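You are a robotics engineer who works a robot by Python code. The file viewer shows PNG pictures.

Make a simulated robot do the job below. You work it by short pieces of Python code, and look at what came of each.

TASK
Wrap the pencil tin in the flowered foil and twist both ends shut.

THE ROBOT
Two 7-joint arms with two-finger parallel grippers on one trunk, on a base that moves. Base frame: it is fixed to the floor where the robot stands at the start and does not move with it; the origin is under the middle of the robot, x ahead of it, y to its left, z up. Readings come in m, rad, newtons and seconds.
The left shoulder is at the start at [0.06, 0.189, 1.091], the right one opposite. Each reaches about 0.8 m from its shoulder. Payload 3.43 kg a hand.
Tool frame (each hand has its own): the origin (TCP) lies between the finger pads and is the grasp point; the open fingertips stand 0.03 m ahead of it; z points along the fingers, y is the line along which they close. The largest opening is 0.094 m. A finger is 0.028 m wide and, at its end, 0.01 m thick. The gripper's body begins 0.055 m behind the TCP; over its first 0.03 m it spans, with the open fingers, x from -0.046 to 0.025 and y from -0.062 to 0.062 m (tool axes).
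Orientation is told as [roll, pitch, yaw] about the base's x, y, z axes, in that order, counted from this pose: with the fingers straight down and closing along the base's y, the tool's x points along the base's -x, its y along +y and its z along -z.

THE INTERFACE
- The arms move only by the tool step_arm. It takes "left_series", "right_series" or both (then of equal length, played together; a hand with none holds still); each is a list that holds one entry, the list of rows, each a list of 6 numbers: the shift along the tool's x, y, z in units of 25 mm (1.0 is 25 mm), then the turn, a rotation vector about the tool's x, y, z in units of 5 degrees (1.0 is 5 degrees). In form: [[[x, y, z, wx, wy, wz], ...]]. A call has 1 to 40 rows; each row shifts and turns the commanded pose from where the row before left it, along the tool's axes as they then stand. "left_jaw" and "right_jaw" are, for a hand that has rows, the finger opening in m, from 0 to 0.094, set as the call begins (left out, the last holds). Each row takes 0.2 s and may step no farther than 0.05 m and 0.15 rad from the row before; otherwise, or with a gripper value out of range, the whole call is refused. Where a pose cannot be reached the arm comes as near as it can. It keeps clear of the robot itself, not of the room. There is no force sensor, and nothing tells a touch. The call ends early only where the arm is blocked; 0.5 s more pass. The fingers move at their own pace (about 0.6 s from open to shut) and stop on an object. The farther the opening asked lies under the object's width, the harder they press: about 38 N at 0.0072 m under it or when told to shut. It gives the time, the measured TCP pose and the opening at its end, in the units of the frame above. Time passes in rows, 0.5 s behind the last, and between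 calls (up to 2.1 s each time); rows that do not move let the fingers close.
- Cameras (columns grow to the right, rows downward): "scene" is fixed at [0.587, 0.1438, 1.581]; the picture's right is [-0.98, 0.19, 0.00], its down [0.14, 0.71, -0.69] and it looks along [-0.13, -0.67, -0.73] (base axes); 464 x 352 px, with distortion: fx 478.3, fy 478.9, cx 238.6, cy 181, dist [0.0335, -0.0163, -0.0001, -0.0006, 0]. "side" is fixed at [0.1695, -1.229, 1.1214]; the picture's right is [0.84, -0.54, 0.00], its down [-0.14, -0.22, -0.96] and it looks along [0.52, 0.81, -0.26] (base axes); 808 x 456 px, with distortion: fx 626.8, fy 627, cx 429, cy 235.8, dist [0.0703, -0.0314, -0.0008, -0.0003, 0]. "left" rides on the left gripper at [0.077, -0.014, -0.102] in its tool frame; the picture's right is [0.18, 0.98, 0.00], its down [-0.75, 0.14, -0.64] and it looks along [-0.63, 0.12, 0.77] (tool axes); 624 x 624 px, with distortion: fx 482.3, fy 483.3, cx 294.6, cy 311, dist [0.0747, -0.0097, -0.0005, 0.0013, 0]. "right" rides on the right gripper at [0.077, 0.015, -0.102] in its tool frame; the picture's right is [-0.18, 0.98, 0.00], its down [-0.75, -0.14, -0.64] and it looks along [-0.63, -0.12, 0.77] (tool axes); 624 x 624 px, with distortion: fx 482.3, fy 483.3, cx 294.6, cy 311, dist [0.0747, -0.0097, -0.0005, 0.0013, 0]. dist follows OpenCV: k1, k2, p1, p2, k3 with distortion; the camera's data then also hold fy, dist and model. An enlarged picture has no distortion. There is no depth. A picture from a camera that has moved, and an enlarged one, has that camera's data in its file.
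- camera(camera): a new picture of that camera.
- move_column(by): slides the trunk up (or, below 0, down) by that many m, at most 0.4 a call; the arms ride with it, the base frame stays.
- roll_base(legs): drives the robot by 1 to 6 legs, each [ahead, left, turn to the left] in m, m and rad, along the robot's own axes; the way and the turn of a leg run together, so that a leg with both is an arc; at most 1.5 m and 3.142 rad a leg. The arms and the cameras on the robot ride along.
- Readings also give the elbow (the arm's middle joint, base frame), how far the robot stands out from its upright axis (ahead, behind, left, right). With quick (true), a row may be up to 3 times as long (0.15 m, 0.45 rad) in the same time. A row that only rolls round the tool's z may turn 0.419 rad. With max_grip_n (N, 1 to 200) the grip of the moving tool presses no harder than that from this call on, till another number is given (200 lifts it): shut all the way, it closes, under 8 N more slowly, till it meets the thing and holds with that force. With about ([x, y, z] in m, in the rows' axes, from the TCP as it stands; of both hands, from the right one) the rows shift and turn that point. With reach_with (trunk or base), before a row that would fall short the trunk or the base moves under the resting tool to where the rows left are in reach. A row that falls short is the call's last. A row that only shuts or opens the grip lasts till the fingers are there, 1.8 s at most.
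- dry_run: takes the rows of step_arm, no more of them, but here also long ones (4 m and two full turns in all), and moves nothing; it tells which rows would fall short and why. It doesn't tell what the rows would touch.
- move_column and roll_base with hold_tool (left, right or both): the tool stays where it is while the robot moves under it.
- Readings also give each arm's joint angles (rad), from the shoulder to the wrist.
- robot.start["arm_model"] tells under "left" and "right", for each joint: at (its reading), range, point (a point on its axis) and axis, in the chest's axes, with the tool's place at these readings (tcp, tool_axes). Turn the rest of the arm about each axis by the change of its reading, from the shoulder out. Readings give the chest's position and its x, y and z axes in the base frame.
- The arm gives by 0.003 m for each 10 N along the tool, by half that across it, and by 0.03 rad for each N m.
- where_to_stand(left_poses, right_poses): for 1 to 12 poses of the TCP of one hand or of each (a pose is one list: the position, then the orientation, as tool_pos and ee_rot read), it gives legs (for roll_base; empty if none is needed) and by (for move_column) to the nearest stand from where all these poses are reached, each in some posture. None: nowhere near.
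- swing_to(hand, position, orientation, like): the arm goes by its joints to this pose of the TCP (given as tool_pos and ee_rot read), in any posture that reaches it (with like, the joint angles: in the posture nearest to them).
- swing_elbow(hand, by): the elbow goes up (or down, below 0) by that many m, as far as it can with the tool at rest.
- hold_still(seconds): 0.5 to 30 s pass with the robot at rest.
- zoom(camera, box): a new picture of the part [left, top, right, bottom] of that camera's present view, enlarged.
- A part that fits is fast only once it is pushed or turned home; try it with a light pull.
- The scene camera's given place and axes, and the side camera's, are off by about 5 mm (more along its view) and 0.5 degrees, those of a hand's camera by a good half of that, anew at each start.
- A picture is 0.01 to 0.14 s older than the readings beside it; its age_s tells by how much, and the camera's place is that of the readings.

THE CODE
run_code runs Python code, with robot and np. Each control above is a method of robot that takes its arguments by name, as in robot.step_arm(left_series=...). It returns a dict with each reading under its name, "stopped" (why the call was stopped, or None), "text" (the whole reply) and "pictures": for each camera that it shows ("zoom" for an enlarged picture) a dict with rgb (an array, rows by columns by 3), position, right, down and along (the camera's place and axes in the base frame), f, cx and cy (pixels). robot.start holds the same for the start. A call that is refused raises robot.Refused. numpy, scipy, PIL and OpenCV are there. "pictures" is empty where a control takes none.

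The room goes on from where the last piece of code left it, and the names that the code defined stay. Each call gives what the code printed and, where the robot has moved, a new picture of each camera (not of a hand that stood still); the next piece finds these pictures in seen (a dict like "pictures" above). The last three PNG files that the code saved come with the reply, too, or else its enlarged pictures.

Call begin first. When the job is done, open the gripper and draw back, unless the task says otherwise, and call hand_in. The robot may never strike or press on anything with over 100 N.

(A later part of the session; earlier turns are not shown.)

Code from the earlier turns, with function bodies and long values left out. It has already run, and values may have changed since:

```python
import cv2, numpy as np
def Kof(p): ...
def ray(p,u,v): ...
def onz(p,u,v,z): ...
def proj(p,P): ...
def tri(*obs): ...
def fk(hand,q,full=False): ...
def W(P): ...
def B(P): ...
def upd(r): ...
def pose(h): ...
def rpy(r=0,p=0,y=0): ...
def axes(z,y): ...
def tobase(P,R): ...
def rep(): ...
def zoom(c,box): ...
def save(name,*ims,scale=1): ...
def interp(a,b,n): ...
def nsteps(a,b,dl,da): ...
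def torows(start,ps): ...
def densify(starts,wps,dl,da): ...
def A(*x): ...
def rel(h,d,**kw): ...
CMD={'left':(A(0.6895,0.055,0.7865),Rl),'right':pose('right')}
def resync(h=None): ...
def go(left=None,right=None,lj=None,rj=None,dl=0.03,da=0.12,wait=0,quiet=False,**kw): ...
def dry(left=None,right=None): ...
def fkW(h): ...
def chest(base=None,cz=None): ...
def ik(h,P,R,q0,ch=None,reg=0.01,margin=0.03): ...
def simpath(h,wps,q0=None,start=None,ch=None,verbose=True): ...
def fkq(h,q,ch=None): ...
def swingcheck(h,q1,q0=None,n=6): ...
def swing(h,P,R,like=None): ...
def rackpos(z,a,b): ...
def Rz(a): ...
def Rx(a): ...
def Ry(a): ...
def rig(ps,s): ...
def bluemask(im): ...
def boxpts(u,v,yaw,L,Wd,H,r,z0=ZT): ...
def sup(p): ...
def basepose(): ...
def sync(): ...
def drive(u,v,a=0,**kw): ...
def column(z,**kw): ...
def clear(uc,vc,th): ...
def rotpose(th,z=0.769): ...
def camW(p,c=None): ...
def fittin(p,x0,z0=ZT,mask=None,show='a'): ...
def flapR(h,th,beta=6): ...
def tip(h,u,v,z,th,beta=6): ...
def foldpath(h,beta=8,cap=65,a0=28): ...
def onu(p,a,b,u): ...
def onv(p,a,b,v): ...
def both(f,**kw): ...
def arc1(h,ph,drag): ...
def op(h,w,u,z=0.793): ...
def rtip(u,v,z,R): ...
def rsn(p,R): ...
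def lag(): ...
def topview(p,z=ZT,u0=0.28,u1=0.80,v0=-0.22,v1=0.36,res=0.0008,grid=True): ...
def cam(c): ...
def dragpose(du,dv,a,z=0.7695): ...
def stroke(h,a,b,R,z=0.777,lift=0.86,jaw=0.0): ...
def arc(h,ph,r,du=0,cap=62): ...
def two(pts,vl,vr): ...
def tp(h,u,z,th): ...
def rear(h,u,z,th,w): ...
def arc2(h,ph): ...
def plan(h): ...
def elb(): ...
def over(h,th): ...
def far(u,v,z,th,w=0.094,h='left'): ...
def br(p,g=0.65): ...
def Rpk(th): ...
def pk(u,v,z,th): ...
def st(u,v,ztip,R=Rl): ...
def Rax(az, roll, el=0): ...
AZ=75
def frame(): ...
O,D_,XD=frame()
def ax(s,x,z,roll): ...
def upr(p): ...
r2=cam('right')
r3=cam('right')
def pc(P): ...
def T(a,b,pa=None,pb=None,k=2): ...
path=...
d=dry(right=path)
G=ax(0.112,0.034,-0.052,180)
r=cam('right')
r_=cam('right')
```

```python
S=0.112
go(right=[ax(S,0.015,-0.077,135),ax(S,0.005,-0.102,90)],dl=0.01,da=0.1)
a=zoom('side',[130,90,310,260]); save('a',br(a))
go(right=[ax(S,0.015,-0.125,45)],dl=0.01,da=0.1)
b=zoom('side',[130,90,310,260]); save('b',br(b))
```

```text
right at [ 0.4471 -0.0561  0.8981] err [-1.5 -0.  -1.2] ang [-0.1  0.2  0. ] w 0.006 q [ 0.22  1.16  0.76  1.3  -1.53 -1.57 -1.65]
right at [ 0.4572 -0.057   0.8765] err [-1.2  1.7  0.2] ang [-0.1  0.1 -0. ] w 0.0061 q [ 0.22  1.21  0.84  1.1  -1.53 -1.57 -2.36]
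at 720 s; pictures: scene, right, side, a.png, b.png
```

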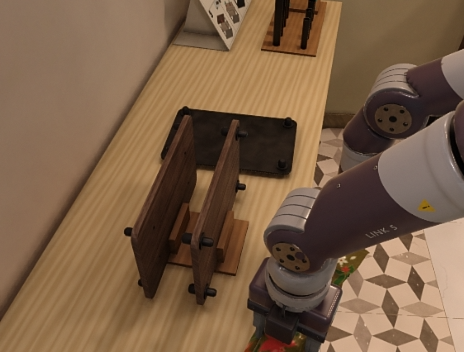

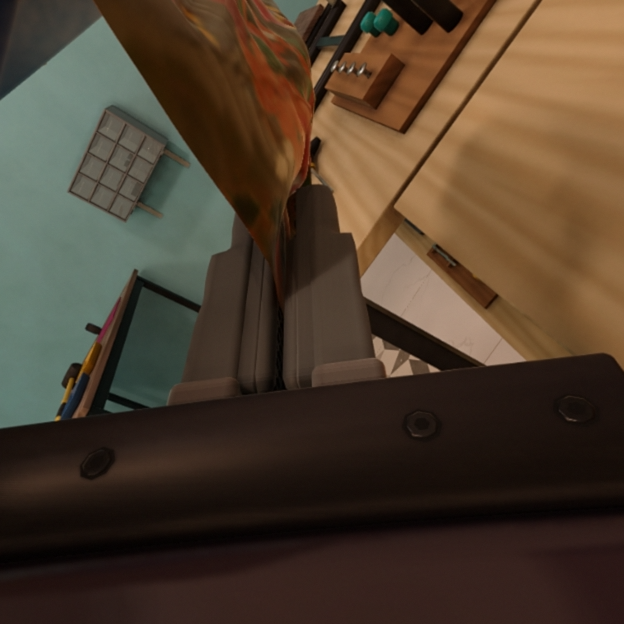

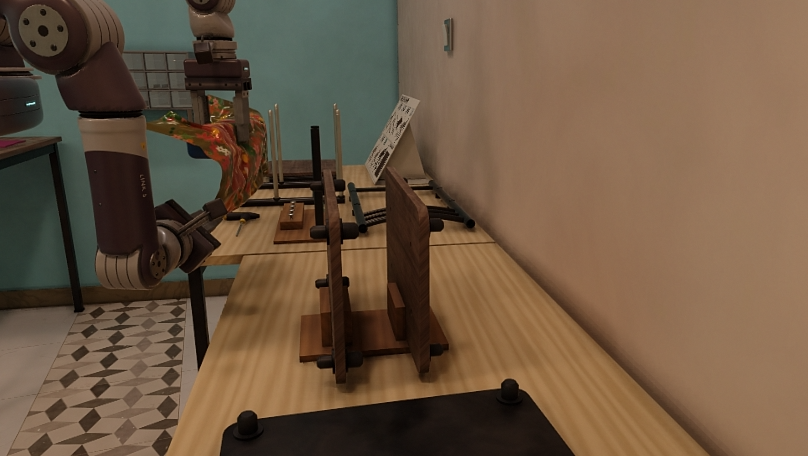

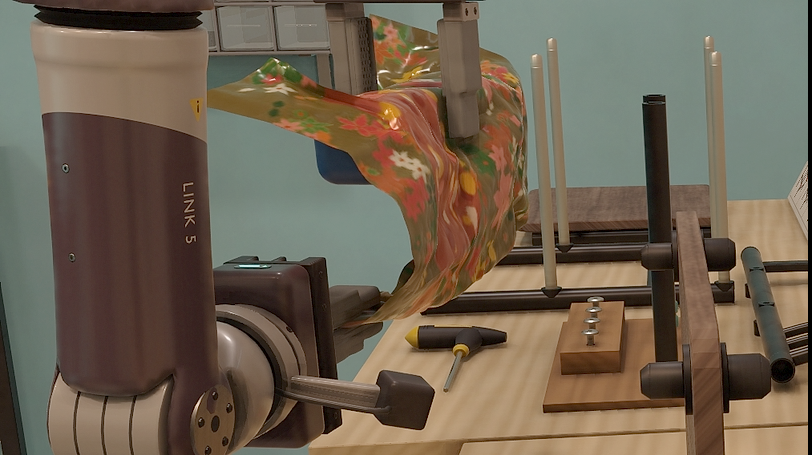

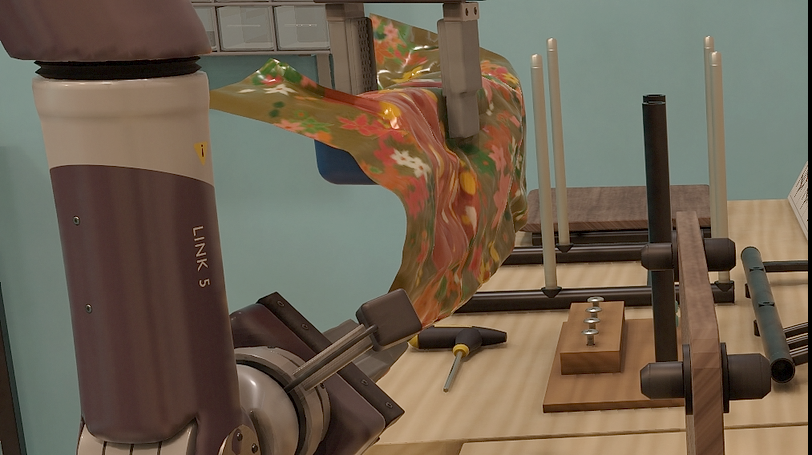

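```python
go(right=[ax(S,0.03,-0.14,15),ax(S,0.045,-0.15,8)],dl=0.008,da=0.1,wait=2)
a=zoom('side',[130,90,310,260]); save('a',br(a))
go(right=CMD['right'],rj=0.03,wait=3,quiet=True)
go(right=[ax(0.14,0.045,-0.15,8)],dl=0.01,quiet=True)
r=cam('right')
go(right=[ax(0.23,0.04,-0.14,20)],dl=0.02)
b=zoom('side',[130,90,310,260]); save('b',br(b)); save('r',br(r))
```

```text
right at [ 0.4864 -0.0666  0.852 ] err [-0.9 -0.2  0.7] ang [0.1 0.1 0. ] w 0.0061 q [ 0.23  1.33  0.83  0.85 -1.54 -1.57 -2.87]
right at [ 0.4517 -0.1775  0.8611] err [-0.3  1.6 -0.2] ang [ 0.1 -0.1 -0.1] w 0.03 q [ 0.57  1.31  0.79  0.88 -1.88 -1.62 -2.65]
at 729 s; pictures: scene, right, side, a.png, b.png, r.png
```

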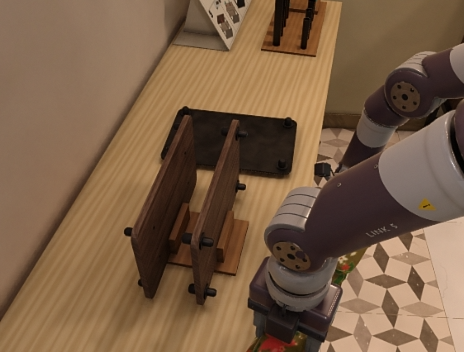

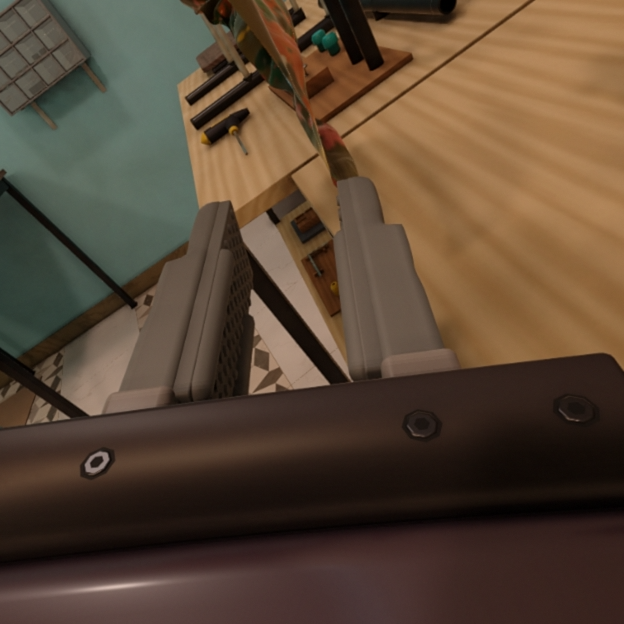

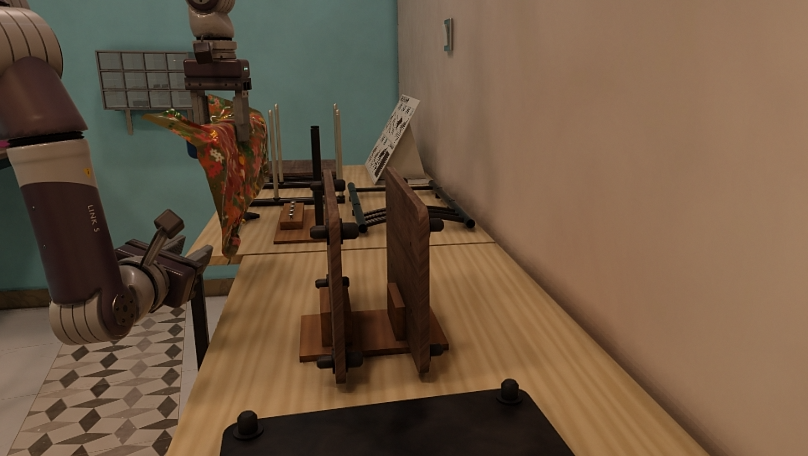

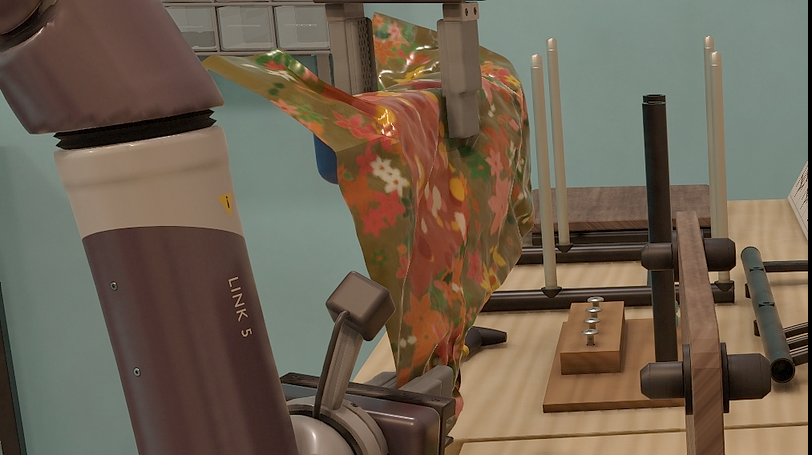

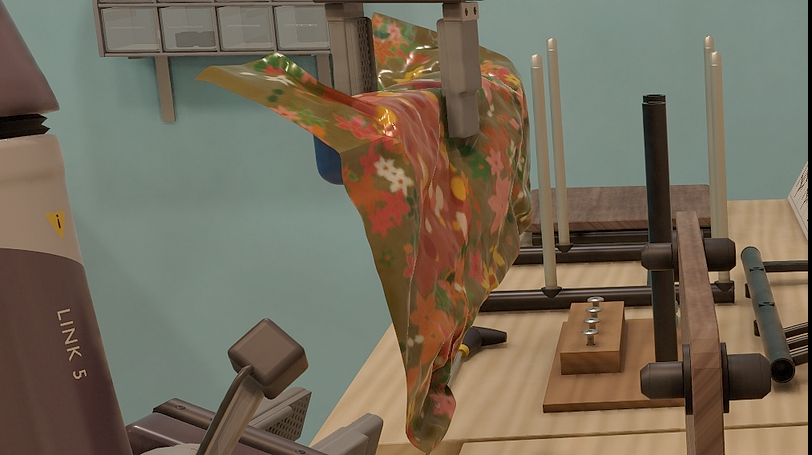

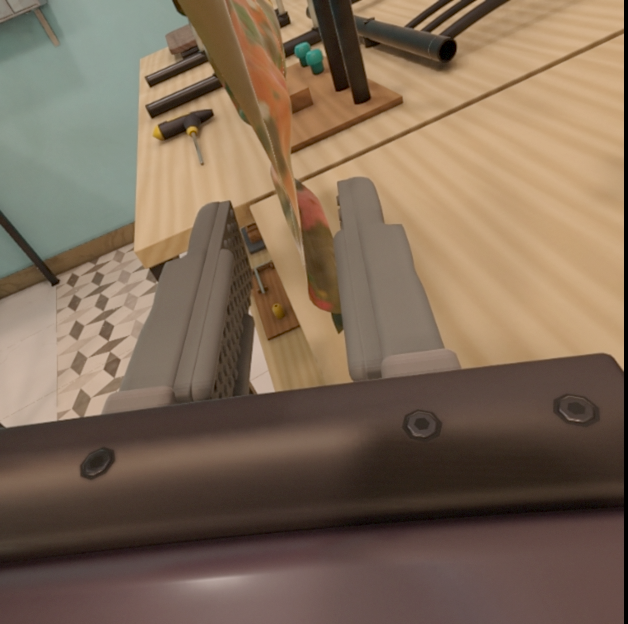

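```python
go(right=[ax(0.25,0.02,-0.08,90),ax(0.25,0.0,-0.04,180)],rj=0.094,da=0.14,quiet=True)
r2=cam('right')
go(right=[ax(0.24,-0.06,-0.02,180)])
r3=cam('right')
save('r',br(r2),br(r3))
```

```text
right at [ 0.3522 -0.1626  0.9807] err [-0.6  0.3 -0.6] ang [-0.3 -0.  -0.1] w 0.0939 q [ 0.73  0.89  0.72  1.74 -2.02 -1.48 -0.19]
at 734 s; pictures: scene, right, side, r.png
```

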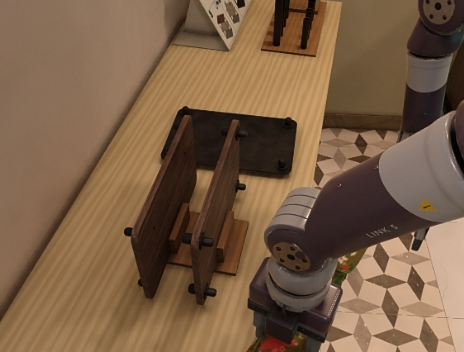

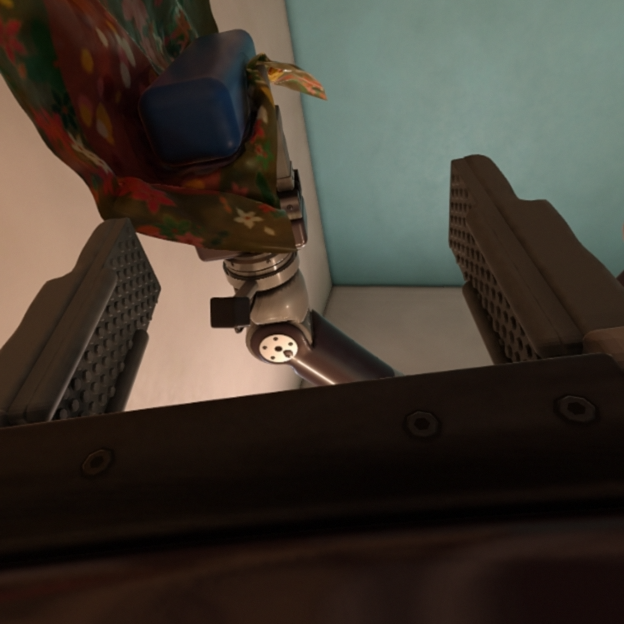

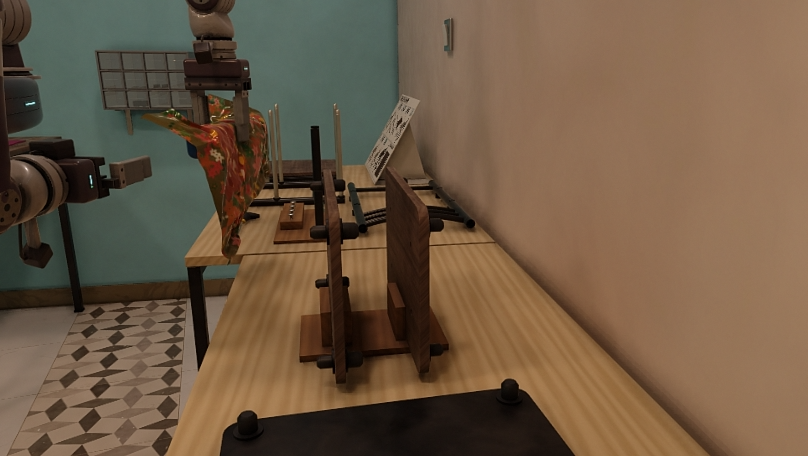

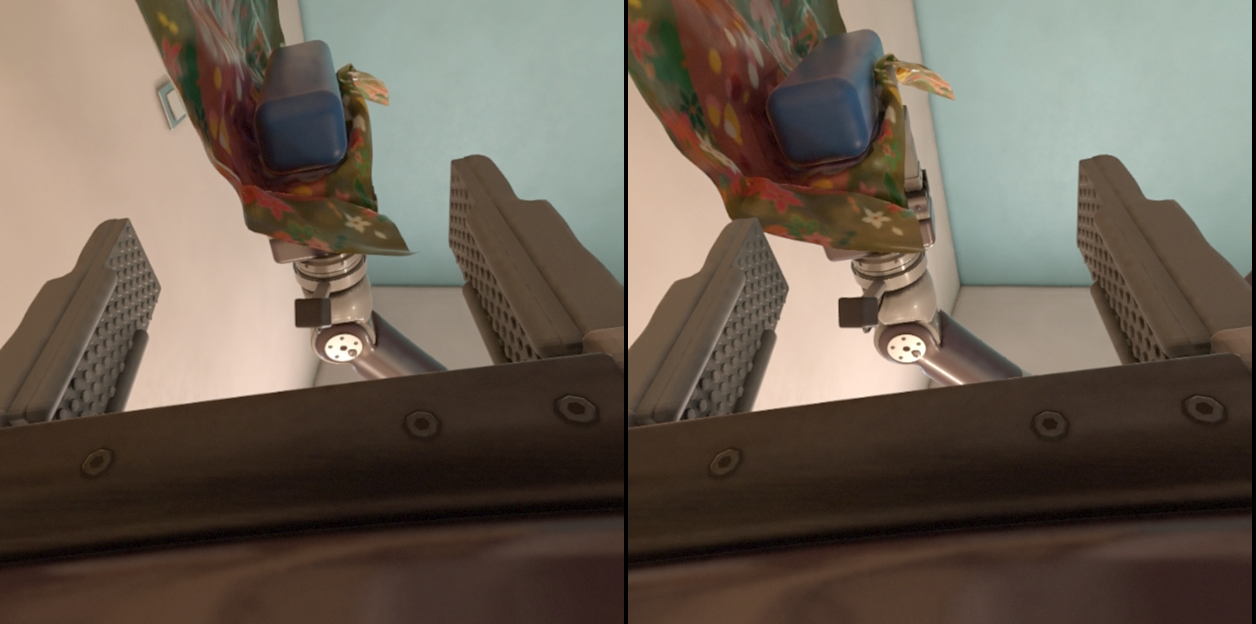

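```python
for n,a_,b_ in (('f2 corner',(418,253),(302,249)),('white',(357,223),(247,217)),('top crease',(248,228),(103,218)),('red',(270,201),(150,193)),('ridge',(377,210),(277,207)),('end edge mid',(330,251),(200,249))):
    print(n,*T(a_,b_,k=1))
path=[ax(0.21,-0.03,0.026,240),ax(0.19,-0.03,0.026,295),ax(0.11,-0.03,0.026,295),ax(0.115,-0.035,0.012,250),ax(0.12,-0.03,-0.005,200),ax(0.125,-0.018,-0.015,150)]
d=dry(right=path); print(d['text'][:300]); simpath('right',path);
```

```text
f2 corner [ 0.158 -0.053  0.037] [0.0004 0.0004]
white [ 0.129 -0.023  0.029] [0.0005 0.0005]
top crease [ 0.176  0.03  -0.006] [0.0007 0.0007]
red [0.13  0.024 0.005] [0.0003 0.0003]
ridge [ 0.103 -0.038  0.039] [0.0004 0.0004]
end edge mid [ 0.173 -0.007  0.018] [0.0004 0.0004]
every row is in reach
every row is in reach
  [ 0.39  -0.142  1.027] q [ 0.59  0.83  0.53  1.91 -1.89 -1.53  0.92] err 0.0
  [ 0.395 -0.122  1.027] q [ 0.52  0.89  0.43  1.99 -1.82 -1.53  1.84] err 0.0001
  [ 0.415 -0.045  1.027] q [ 0.22  0.89  0.45  2.01 -1.53 -1.58  1.8 ] err 0.0
  [ 0.409 -0.049  1.013] q [ 0.24  0.87  0.56  1.93 -1.55 -1.58  1.  ] err 0.0001
  [ 0.413 -0.055  0.996] q [ 0.26  0.86  0.68  1.79 -1.57 -1.57  0.16] err 0.0001
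  [ 0.423 -0.063  0.986] q [ 0.28  0.84  0.78  1.64 -1.59 -1.57 -0.65] err 0.0001
at 734 s; pictures: scene, side
```

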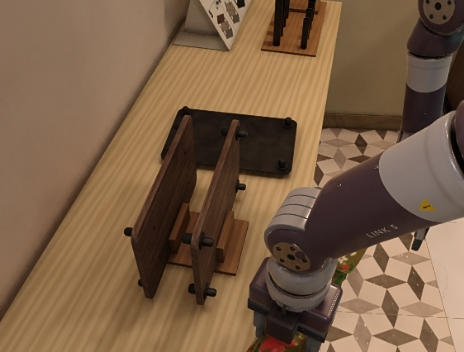

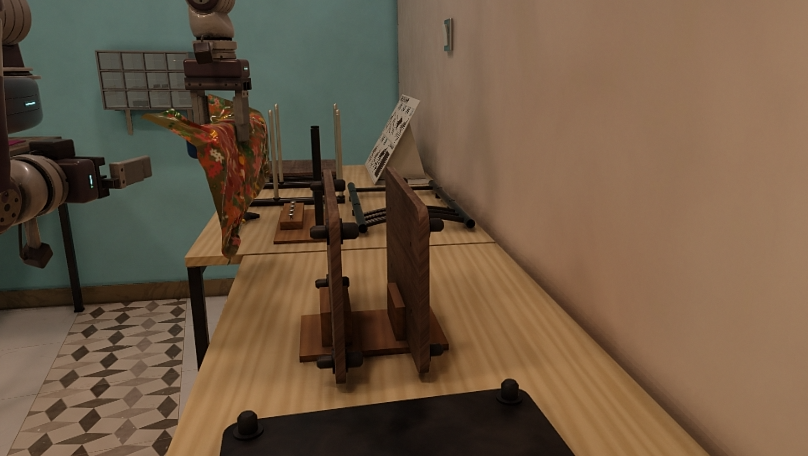

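```python
go(right=[ax(0.22,-0.033,0.02,240),ax(0.195,-0.033,0.031,295)],rj=0.04,da=0.14,quiet=True)
r=cam('right')
G=ax(0.112,-0.033,0.032,295)
go(right=[G],dl=0.012)
for w in (0.02,0.01,0.0065,0.003):
    go(right=G,rj=w,wait=1,quiet=(w>0.004))
r_=cam('right'); save('r',br(r),br(r_))
```

```text
right at [ 0.411  -0.0433  1.0328] err [-1.   3.  -0.5] ang [ 0.   0.1 -0. ] w 0.0402 q [ 0.22  0.85  0.47  2.03 -1.52 -1.58  1.79]
right at [ 0.4113 -0.0437  1.0331] err [-0.7  2.5 -0.2] ang [ 0.3  0.1 -0.1] w 0.0057 q [ 0.22  0.86  0.47  2.03 -1.52 -1.59  1.79]
at 748 s; pictures: scene, right, side, r.png
```

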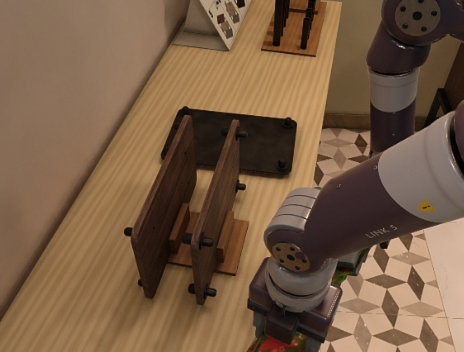

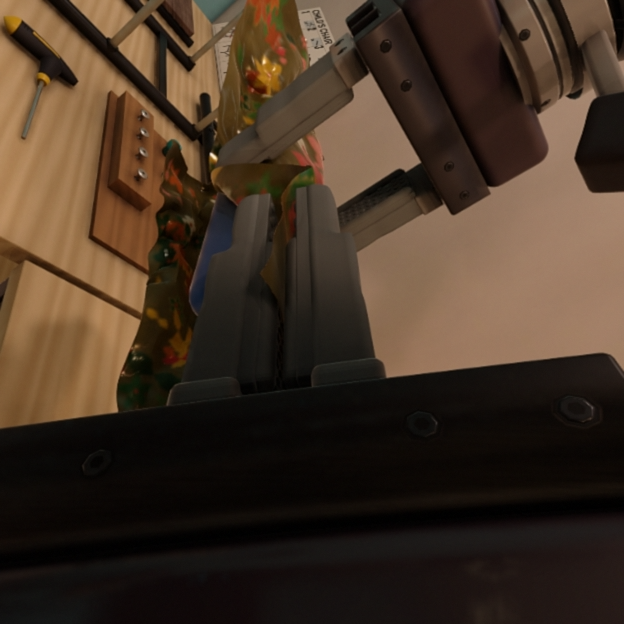

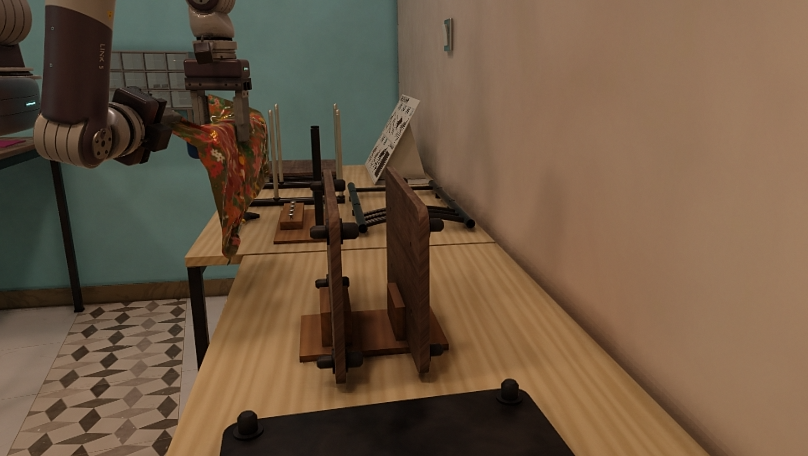

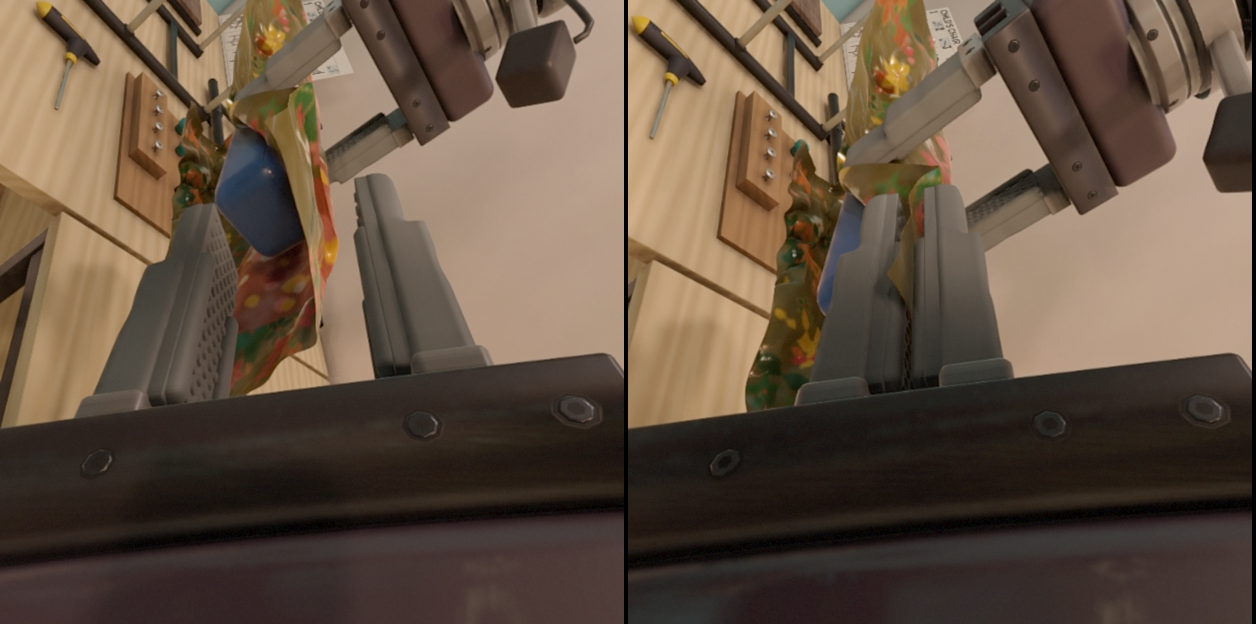

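```python
go(right=[ax(0.114,-0.038,0.018,250),ax(0.118,-0.033,0.002,200),ax(0.12,-0.024,-0.007,155)],dl=0.008,da=0.1,wait=2)
r=cam('right')
go(right=CMD['right'],rj=0.02,wait=3,quiet=True)
go(right=[ax(0.15,-0.024,-0.007,155)],dl=0.01,quiet=True)
r_=cam('right')
go(right=[ax(0.20,-0.024,-0.007,160),ax(0.25,-0.02,-0.06,180)],dl=0.02)
go(right=CMD['right'],rj=0.094,wait=2,quiet=True)
save('r',br(r),br(r_))
b=zoom('side',[130,90,310,260]); save('b',br(b))
```

```text
right at [ 0.4191 -0.0553  0.9954] err [0.5 1.  1.1] ang [-0.1  0.  -0. ] w 0.0058 q [ 0.25  0.78  0.83  1.67 -1.56 -1.57 -0.56]
right at [ 0.391  -0.1815  0.9418] err [2.2 1.4 0.5] ang [0.2 0.3 0.1] w 0.0201 q [ 0.69  1.04  0.7   1.48 -2.   -1.54 -0.06]
at 761 s; pictures: scene, right, side, r.png, b.png
```

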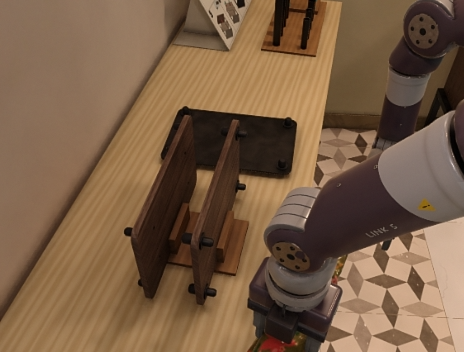

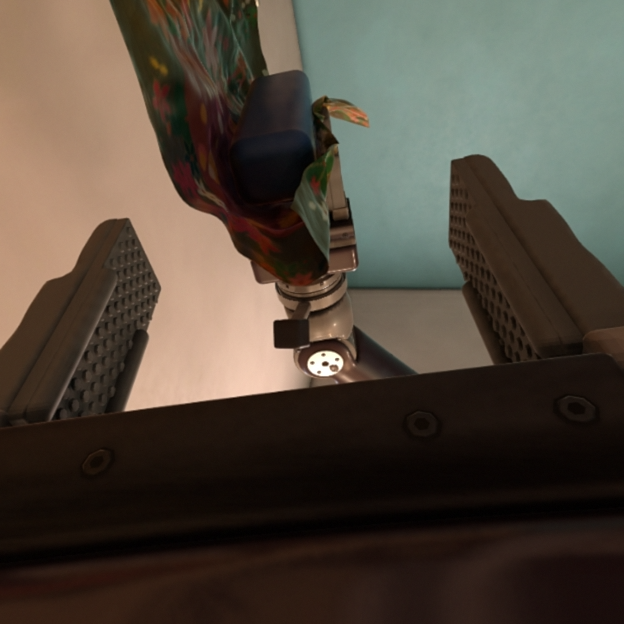

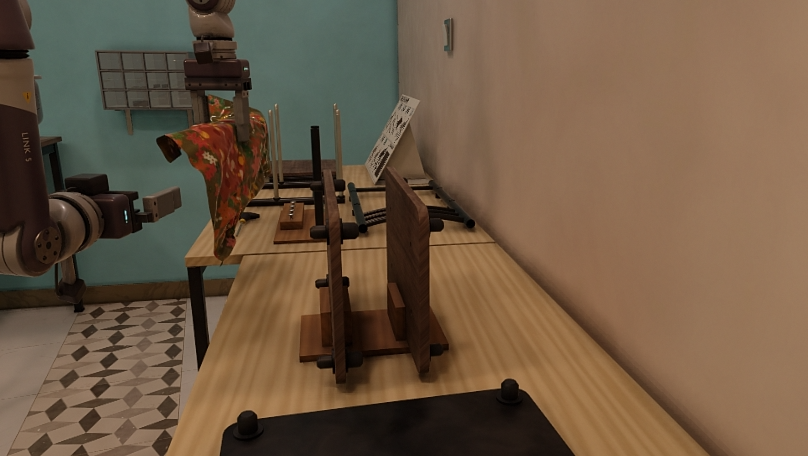

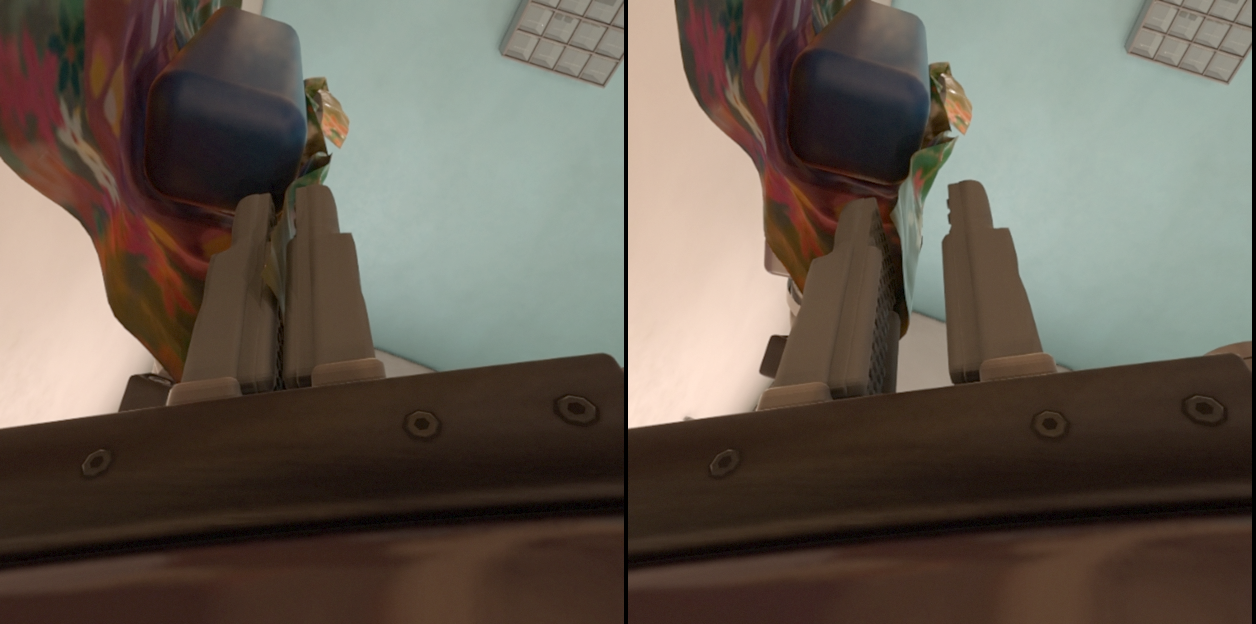

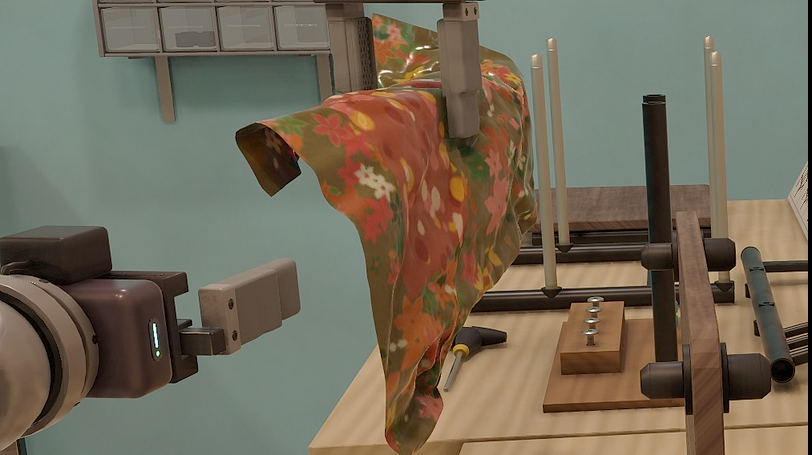

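```python
go(right=[ax(0.28,0.0,-0.06,180)],quiet=True)
P=A(0.475,0.085,1.018)
go(left=[(P,rpy(0,0,30)),(P,rpy(0,0,-15)),(P,rpy(0,0,-60)),(A(0.48,0.08,1.018),rpy(0,0,AZ-180))],da=0.11)
O,D_,XD=frame(); print(O)
go(right=[ax(0.26,-0.03,-0.10,180)],quiet=True); r2=cam('right')
go(right=[ax(0.25,0.03,-0.09,180)],quiet=True); r3=cam('right')
save('r2',br(r2),scale=2); save('r3',br(r3),scale=2)
b=zoom('side',[130,70,310,260]); save('b',br(b))
```

```text
left at [0.4799 0.0786 1.0173] err [-0.1 -1.4 -0.7] ang [ 0.1 -0.  -0.3] w 0.0562 q [-0.29  0.38  0.48  1.65 -0.    0.64 -1.55]
[0.4802 0.0798 1.0006]
at 771 s; pictures: scene, right, left, side, r2.png, r3.png, b.png
```

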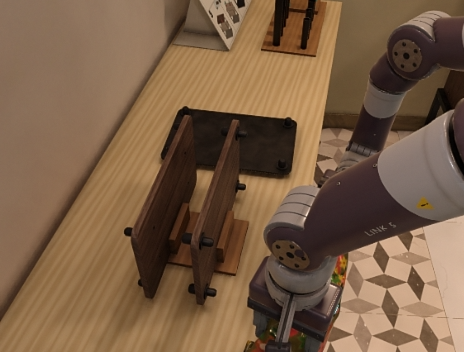

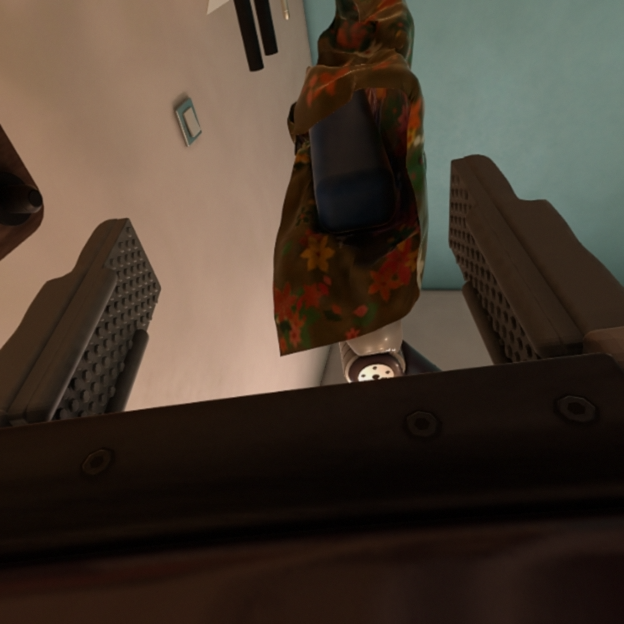

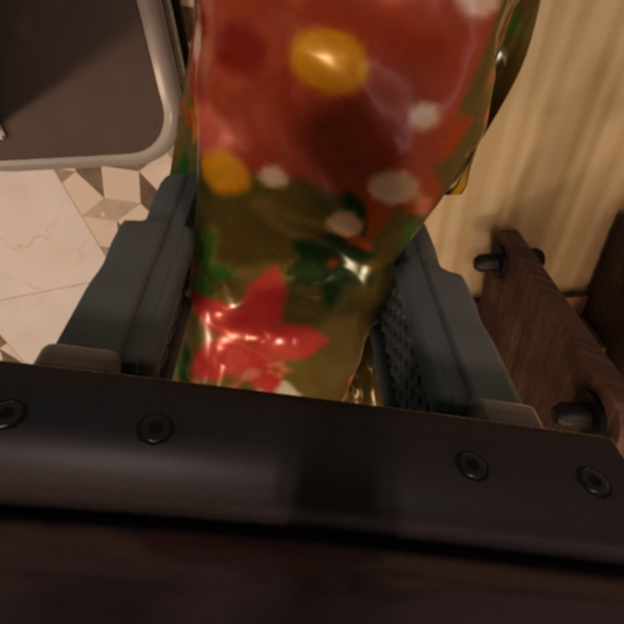

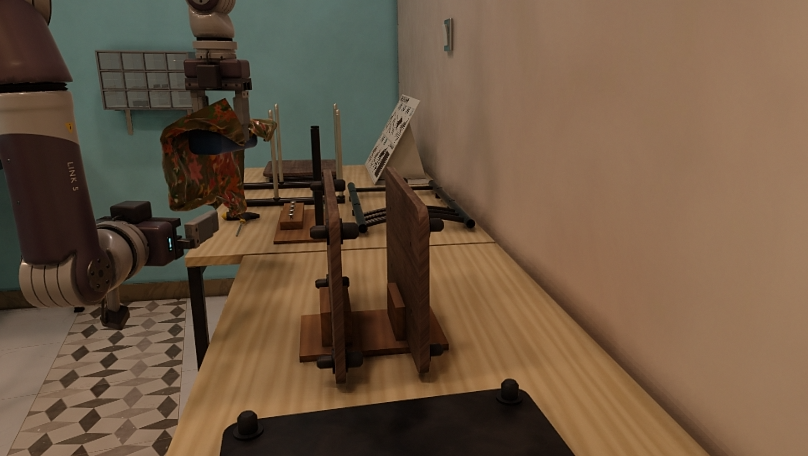

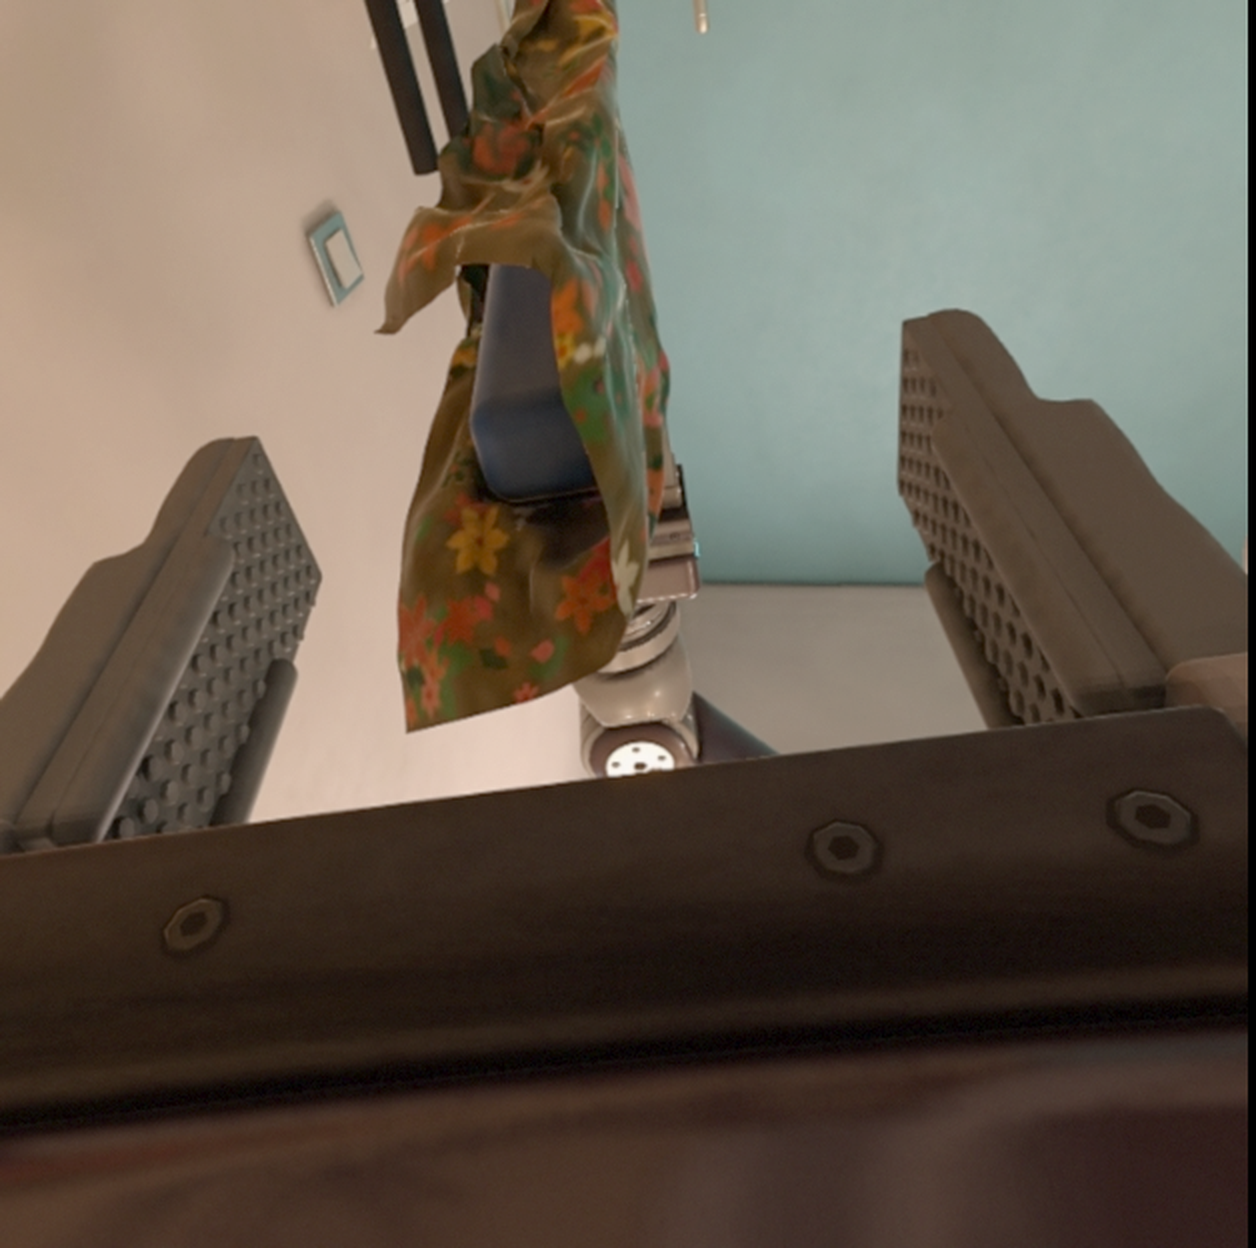

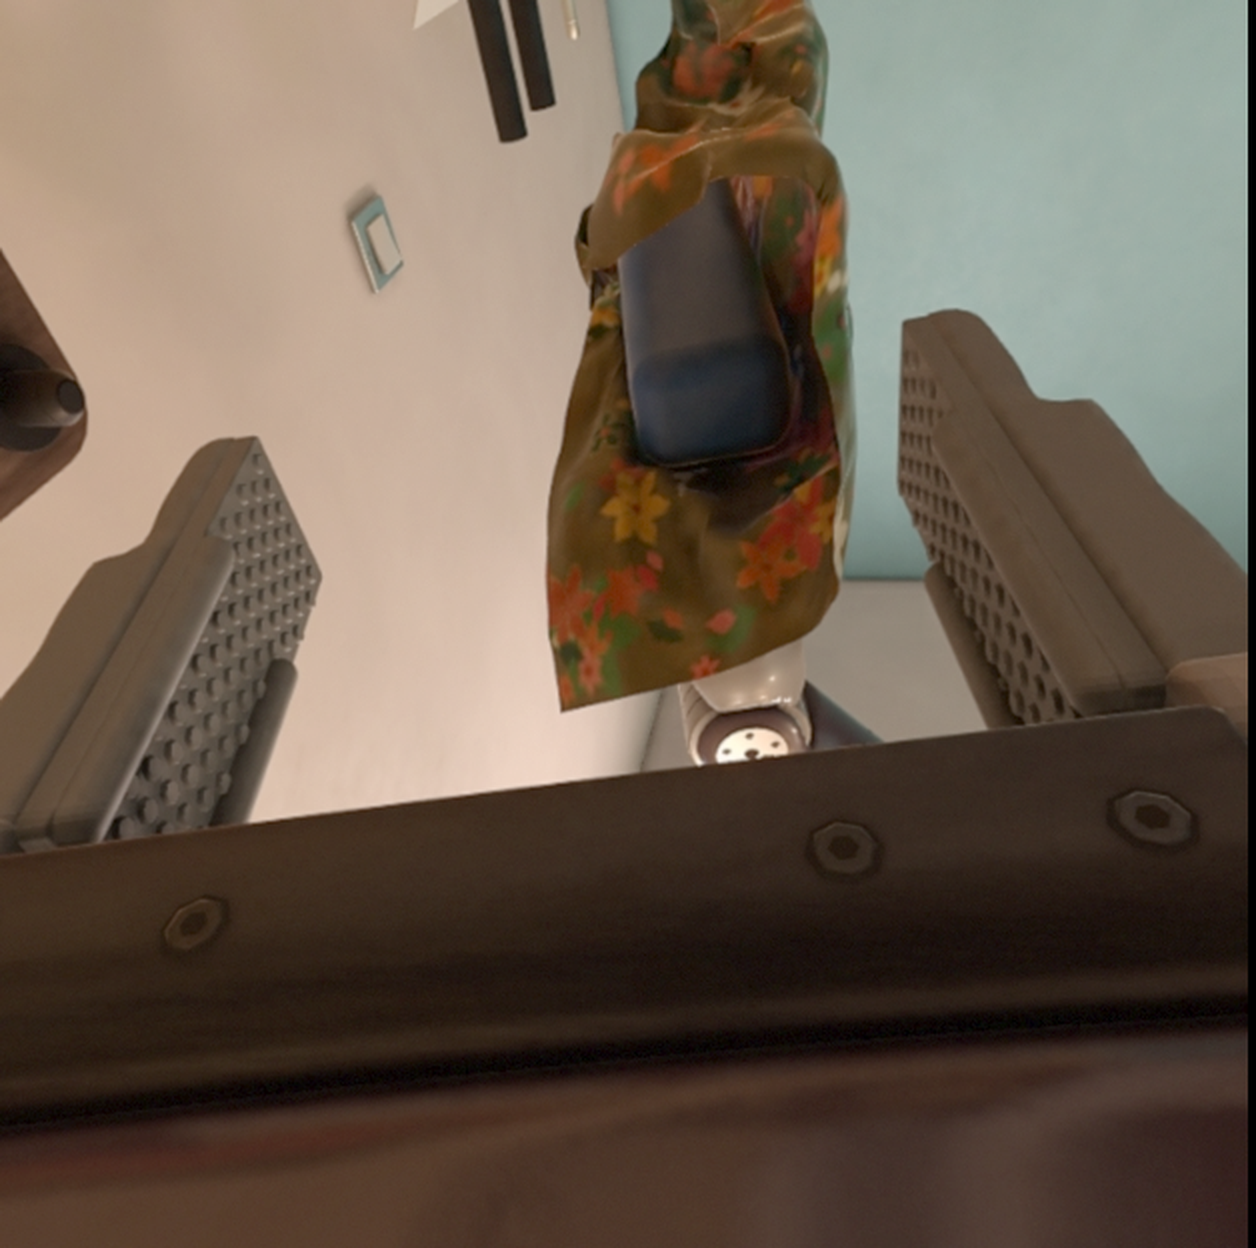

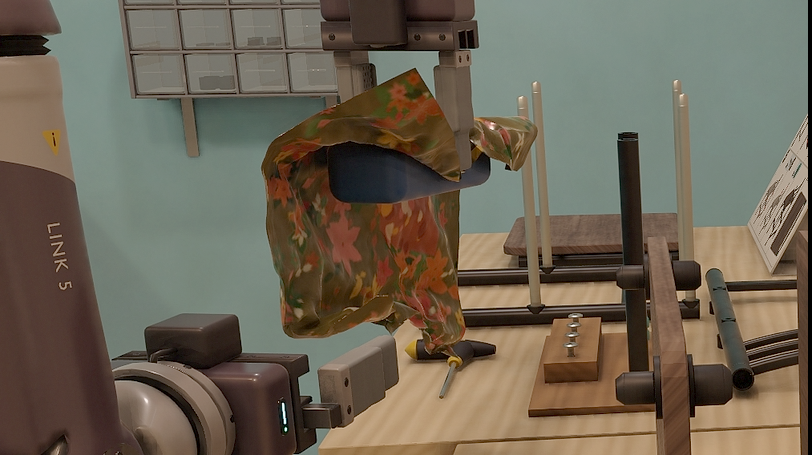

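```python
for n,a_,b_ in (('lip corner',(378,333),(583,270)),('hook',(540,270),(805,178)),('lip mid edge',(462,265),(710,182)),('lip orange',(425,250),(640,170)),('lip free edge bump',(420,210),(618,135)),('lip red',(500,150),(705,68)),('f2 corner',(408,730),(562,711)),('yellow',(477,540),(636,506)),('orange',(583,600),(765,565)),('top crease',(615,655),(825,622)),('small pink',(525,692),(705,667)),('red2',(463,620),(622,592))):
    print(n,*T(a_,b_))
```

```text
lip corner [ 0.129  0.032 -0.078] [0.0005 0.0005]
hook [ 0.161 -0.02  -0.098] [0.001 0.001]
lip mid edge [ 0.153 -0.001 -0.099] [0.0005 0.0005]
lip orange [ 0.123  0.014 -0.096] [0.0012 0.0012]
lip free edge bump [ 0.094  0.018 -0.097] [0.001 0.001]
lip red [ 0.082 -0.007 -0.106] [0.0009 0.0009]
f2 corner [0.138 0.068 0.069] [0. 0.]
yellow [0.097 0.032 0.017] [0.0005 0.0005]
orange [ 0.134 -0.007  0.023] [0.0008 0.0008]
top crease [ 0.173 -0.019  0.015] [0.0004 0.0004]
small pink [0.156 0.016 0.042] [0.0002 0.0002]
red2 [0.116 0.041 0.038] [0.0004 0.0004]
at 771 s; pictures: none, as the robot has not moved
```

```python
go(right=[ax(0.23,0.015,-0.095,130),ax(0.185,0.008,-0.096,82)],rj=0.04,da=0.14,quiet=True)
r=cam('right')
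G=ax(0.103,0.006,-0.096,82)
go(right=[G],dl=0.012)
for w in (0.02,0.012,0.0075,0.004):
    go(right=G,rj=w,wait=1,quiet=(w>0.008))
r_=cam('right'); save('r',br(r),br(r_))
```

```text
right at [ 0.4503 -0.0473  0.9041] err [-1.3  2.9 -0.5] ang [0.1 0.3 0. ] w 0.0398 q [ 0.2   1.09  0.88  1.22 -1.51 -1.57 -1.75]
right at [ 0.4505 -0.0476  0.9042] err [-1.1  2.6 -0.4] ang [-0.1  0.2 -0. ] w 0.0081 q [ 0.2   1.09  0.88  1.22 -1.51 -1.57 -1.75]
right at [ 0.4503 -0.0471  0.9043] err [-1.3  3.2 -0.3] ang [0.1 0.2 0. ] w 0.006 q [ 0.2   1.09  0.88  1.22 -1.51 -1.57 -1.75]
at 780 s; pictures: scene, right, side, r.png
```

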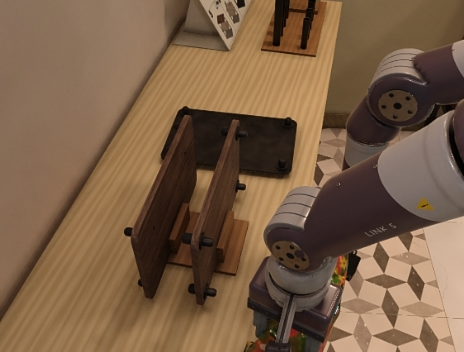

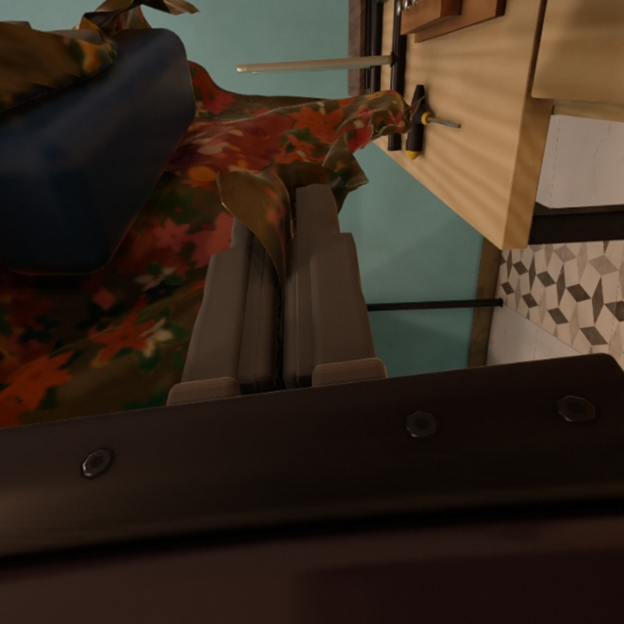

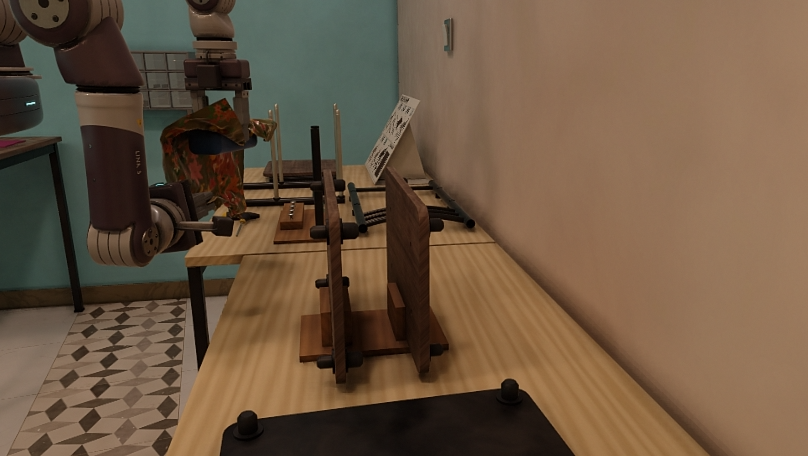

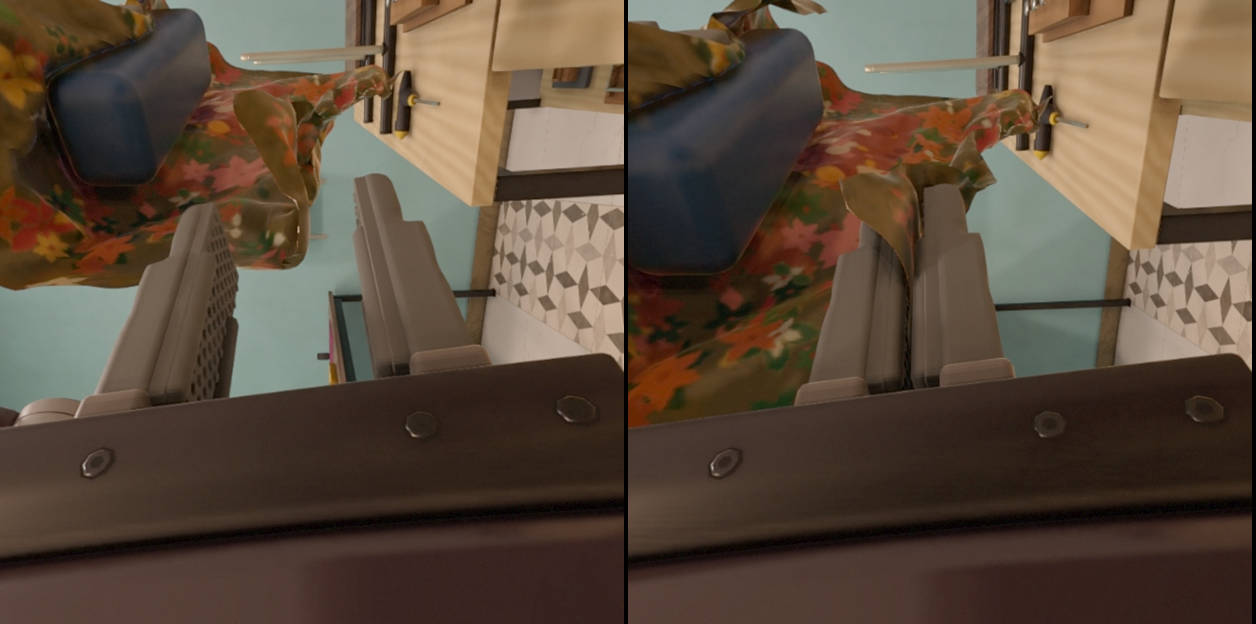

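```python
go(right=[ax(0.106,-0.005,-0.117,130),ax(0.11,-0.022,-0.128,175),ax(0.112,-0.036,-0.133,200)],dl=0.008,da=0.1,wait=2)
a=zoom('side',[130,70,310,260]); save('a',br(a))
go(right=CMD['right'],rj=0.03,wait=3,quiet=True)
go(right=[ax(0.14,-0.036,-0.133,200)],dl=0.01,quiet=True)
r=cam('right')
go(right=[ax(0.22,-0.036,-0.13,195)],dl=0.02,quiet=True)
b=zoom('side',[130,70,310,260]); save('b',br(b)); 
go(right=[ax(0.25,0.0,-0.03,180)],rj=0.094,quiet=True); r2=cam('right')
go(right=[ax(0.24,0.06,-0.02,180)],quiet=True); r3=cam('right')
save('r',br(r2),br(r3))
```

```text
right at [ 0.4073 -0.0463  0.8648] err [-1.4  1.8 -2.8] ang [0.  0.2 0. ] w 0.006 q [ 0.22  1.33  0.65  1.4  -1.54 -1.58  0.11]
at 794 s; pictures: scene, right, side, a.png, b.png, r.png
```

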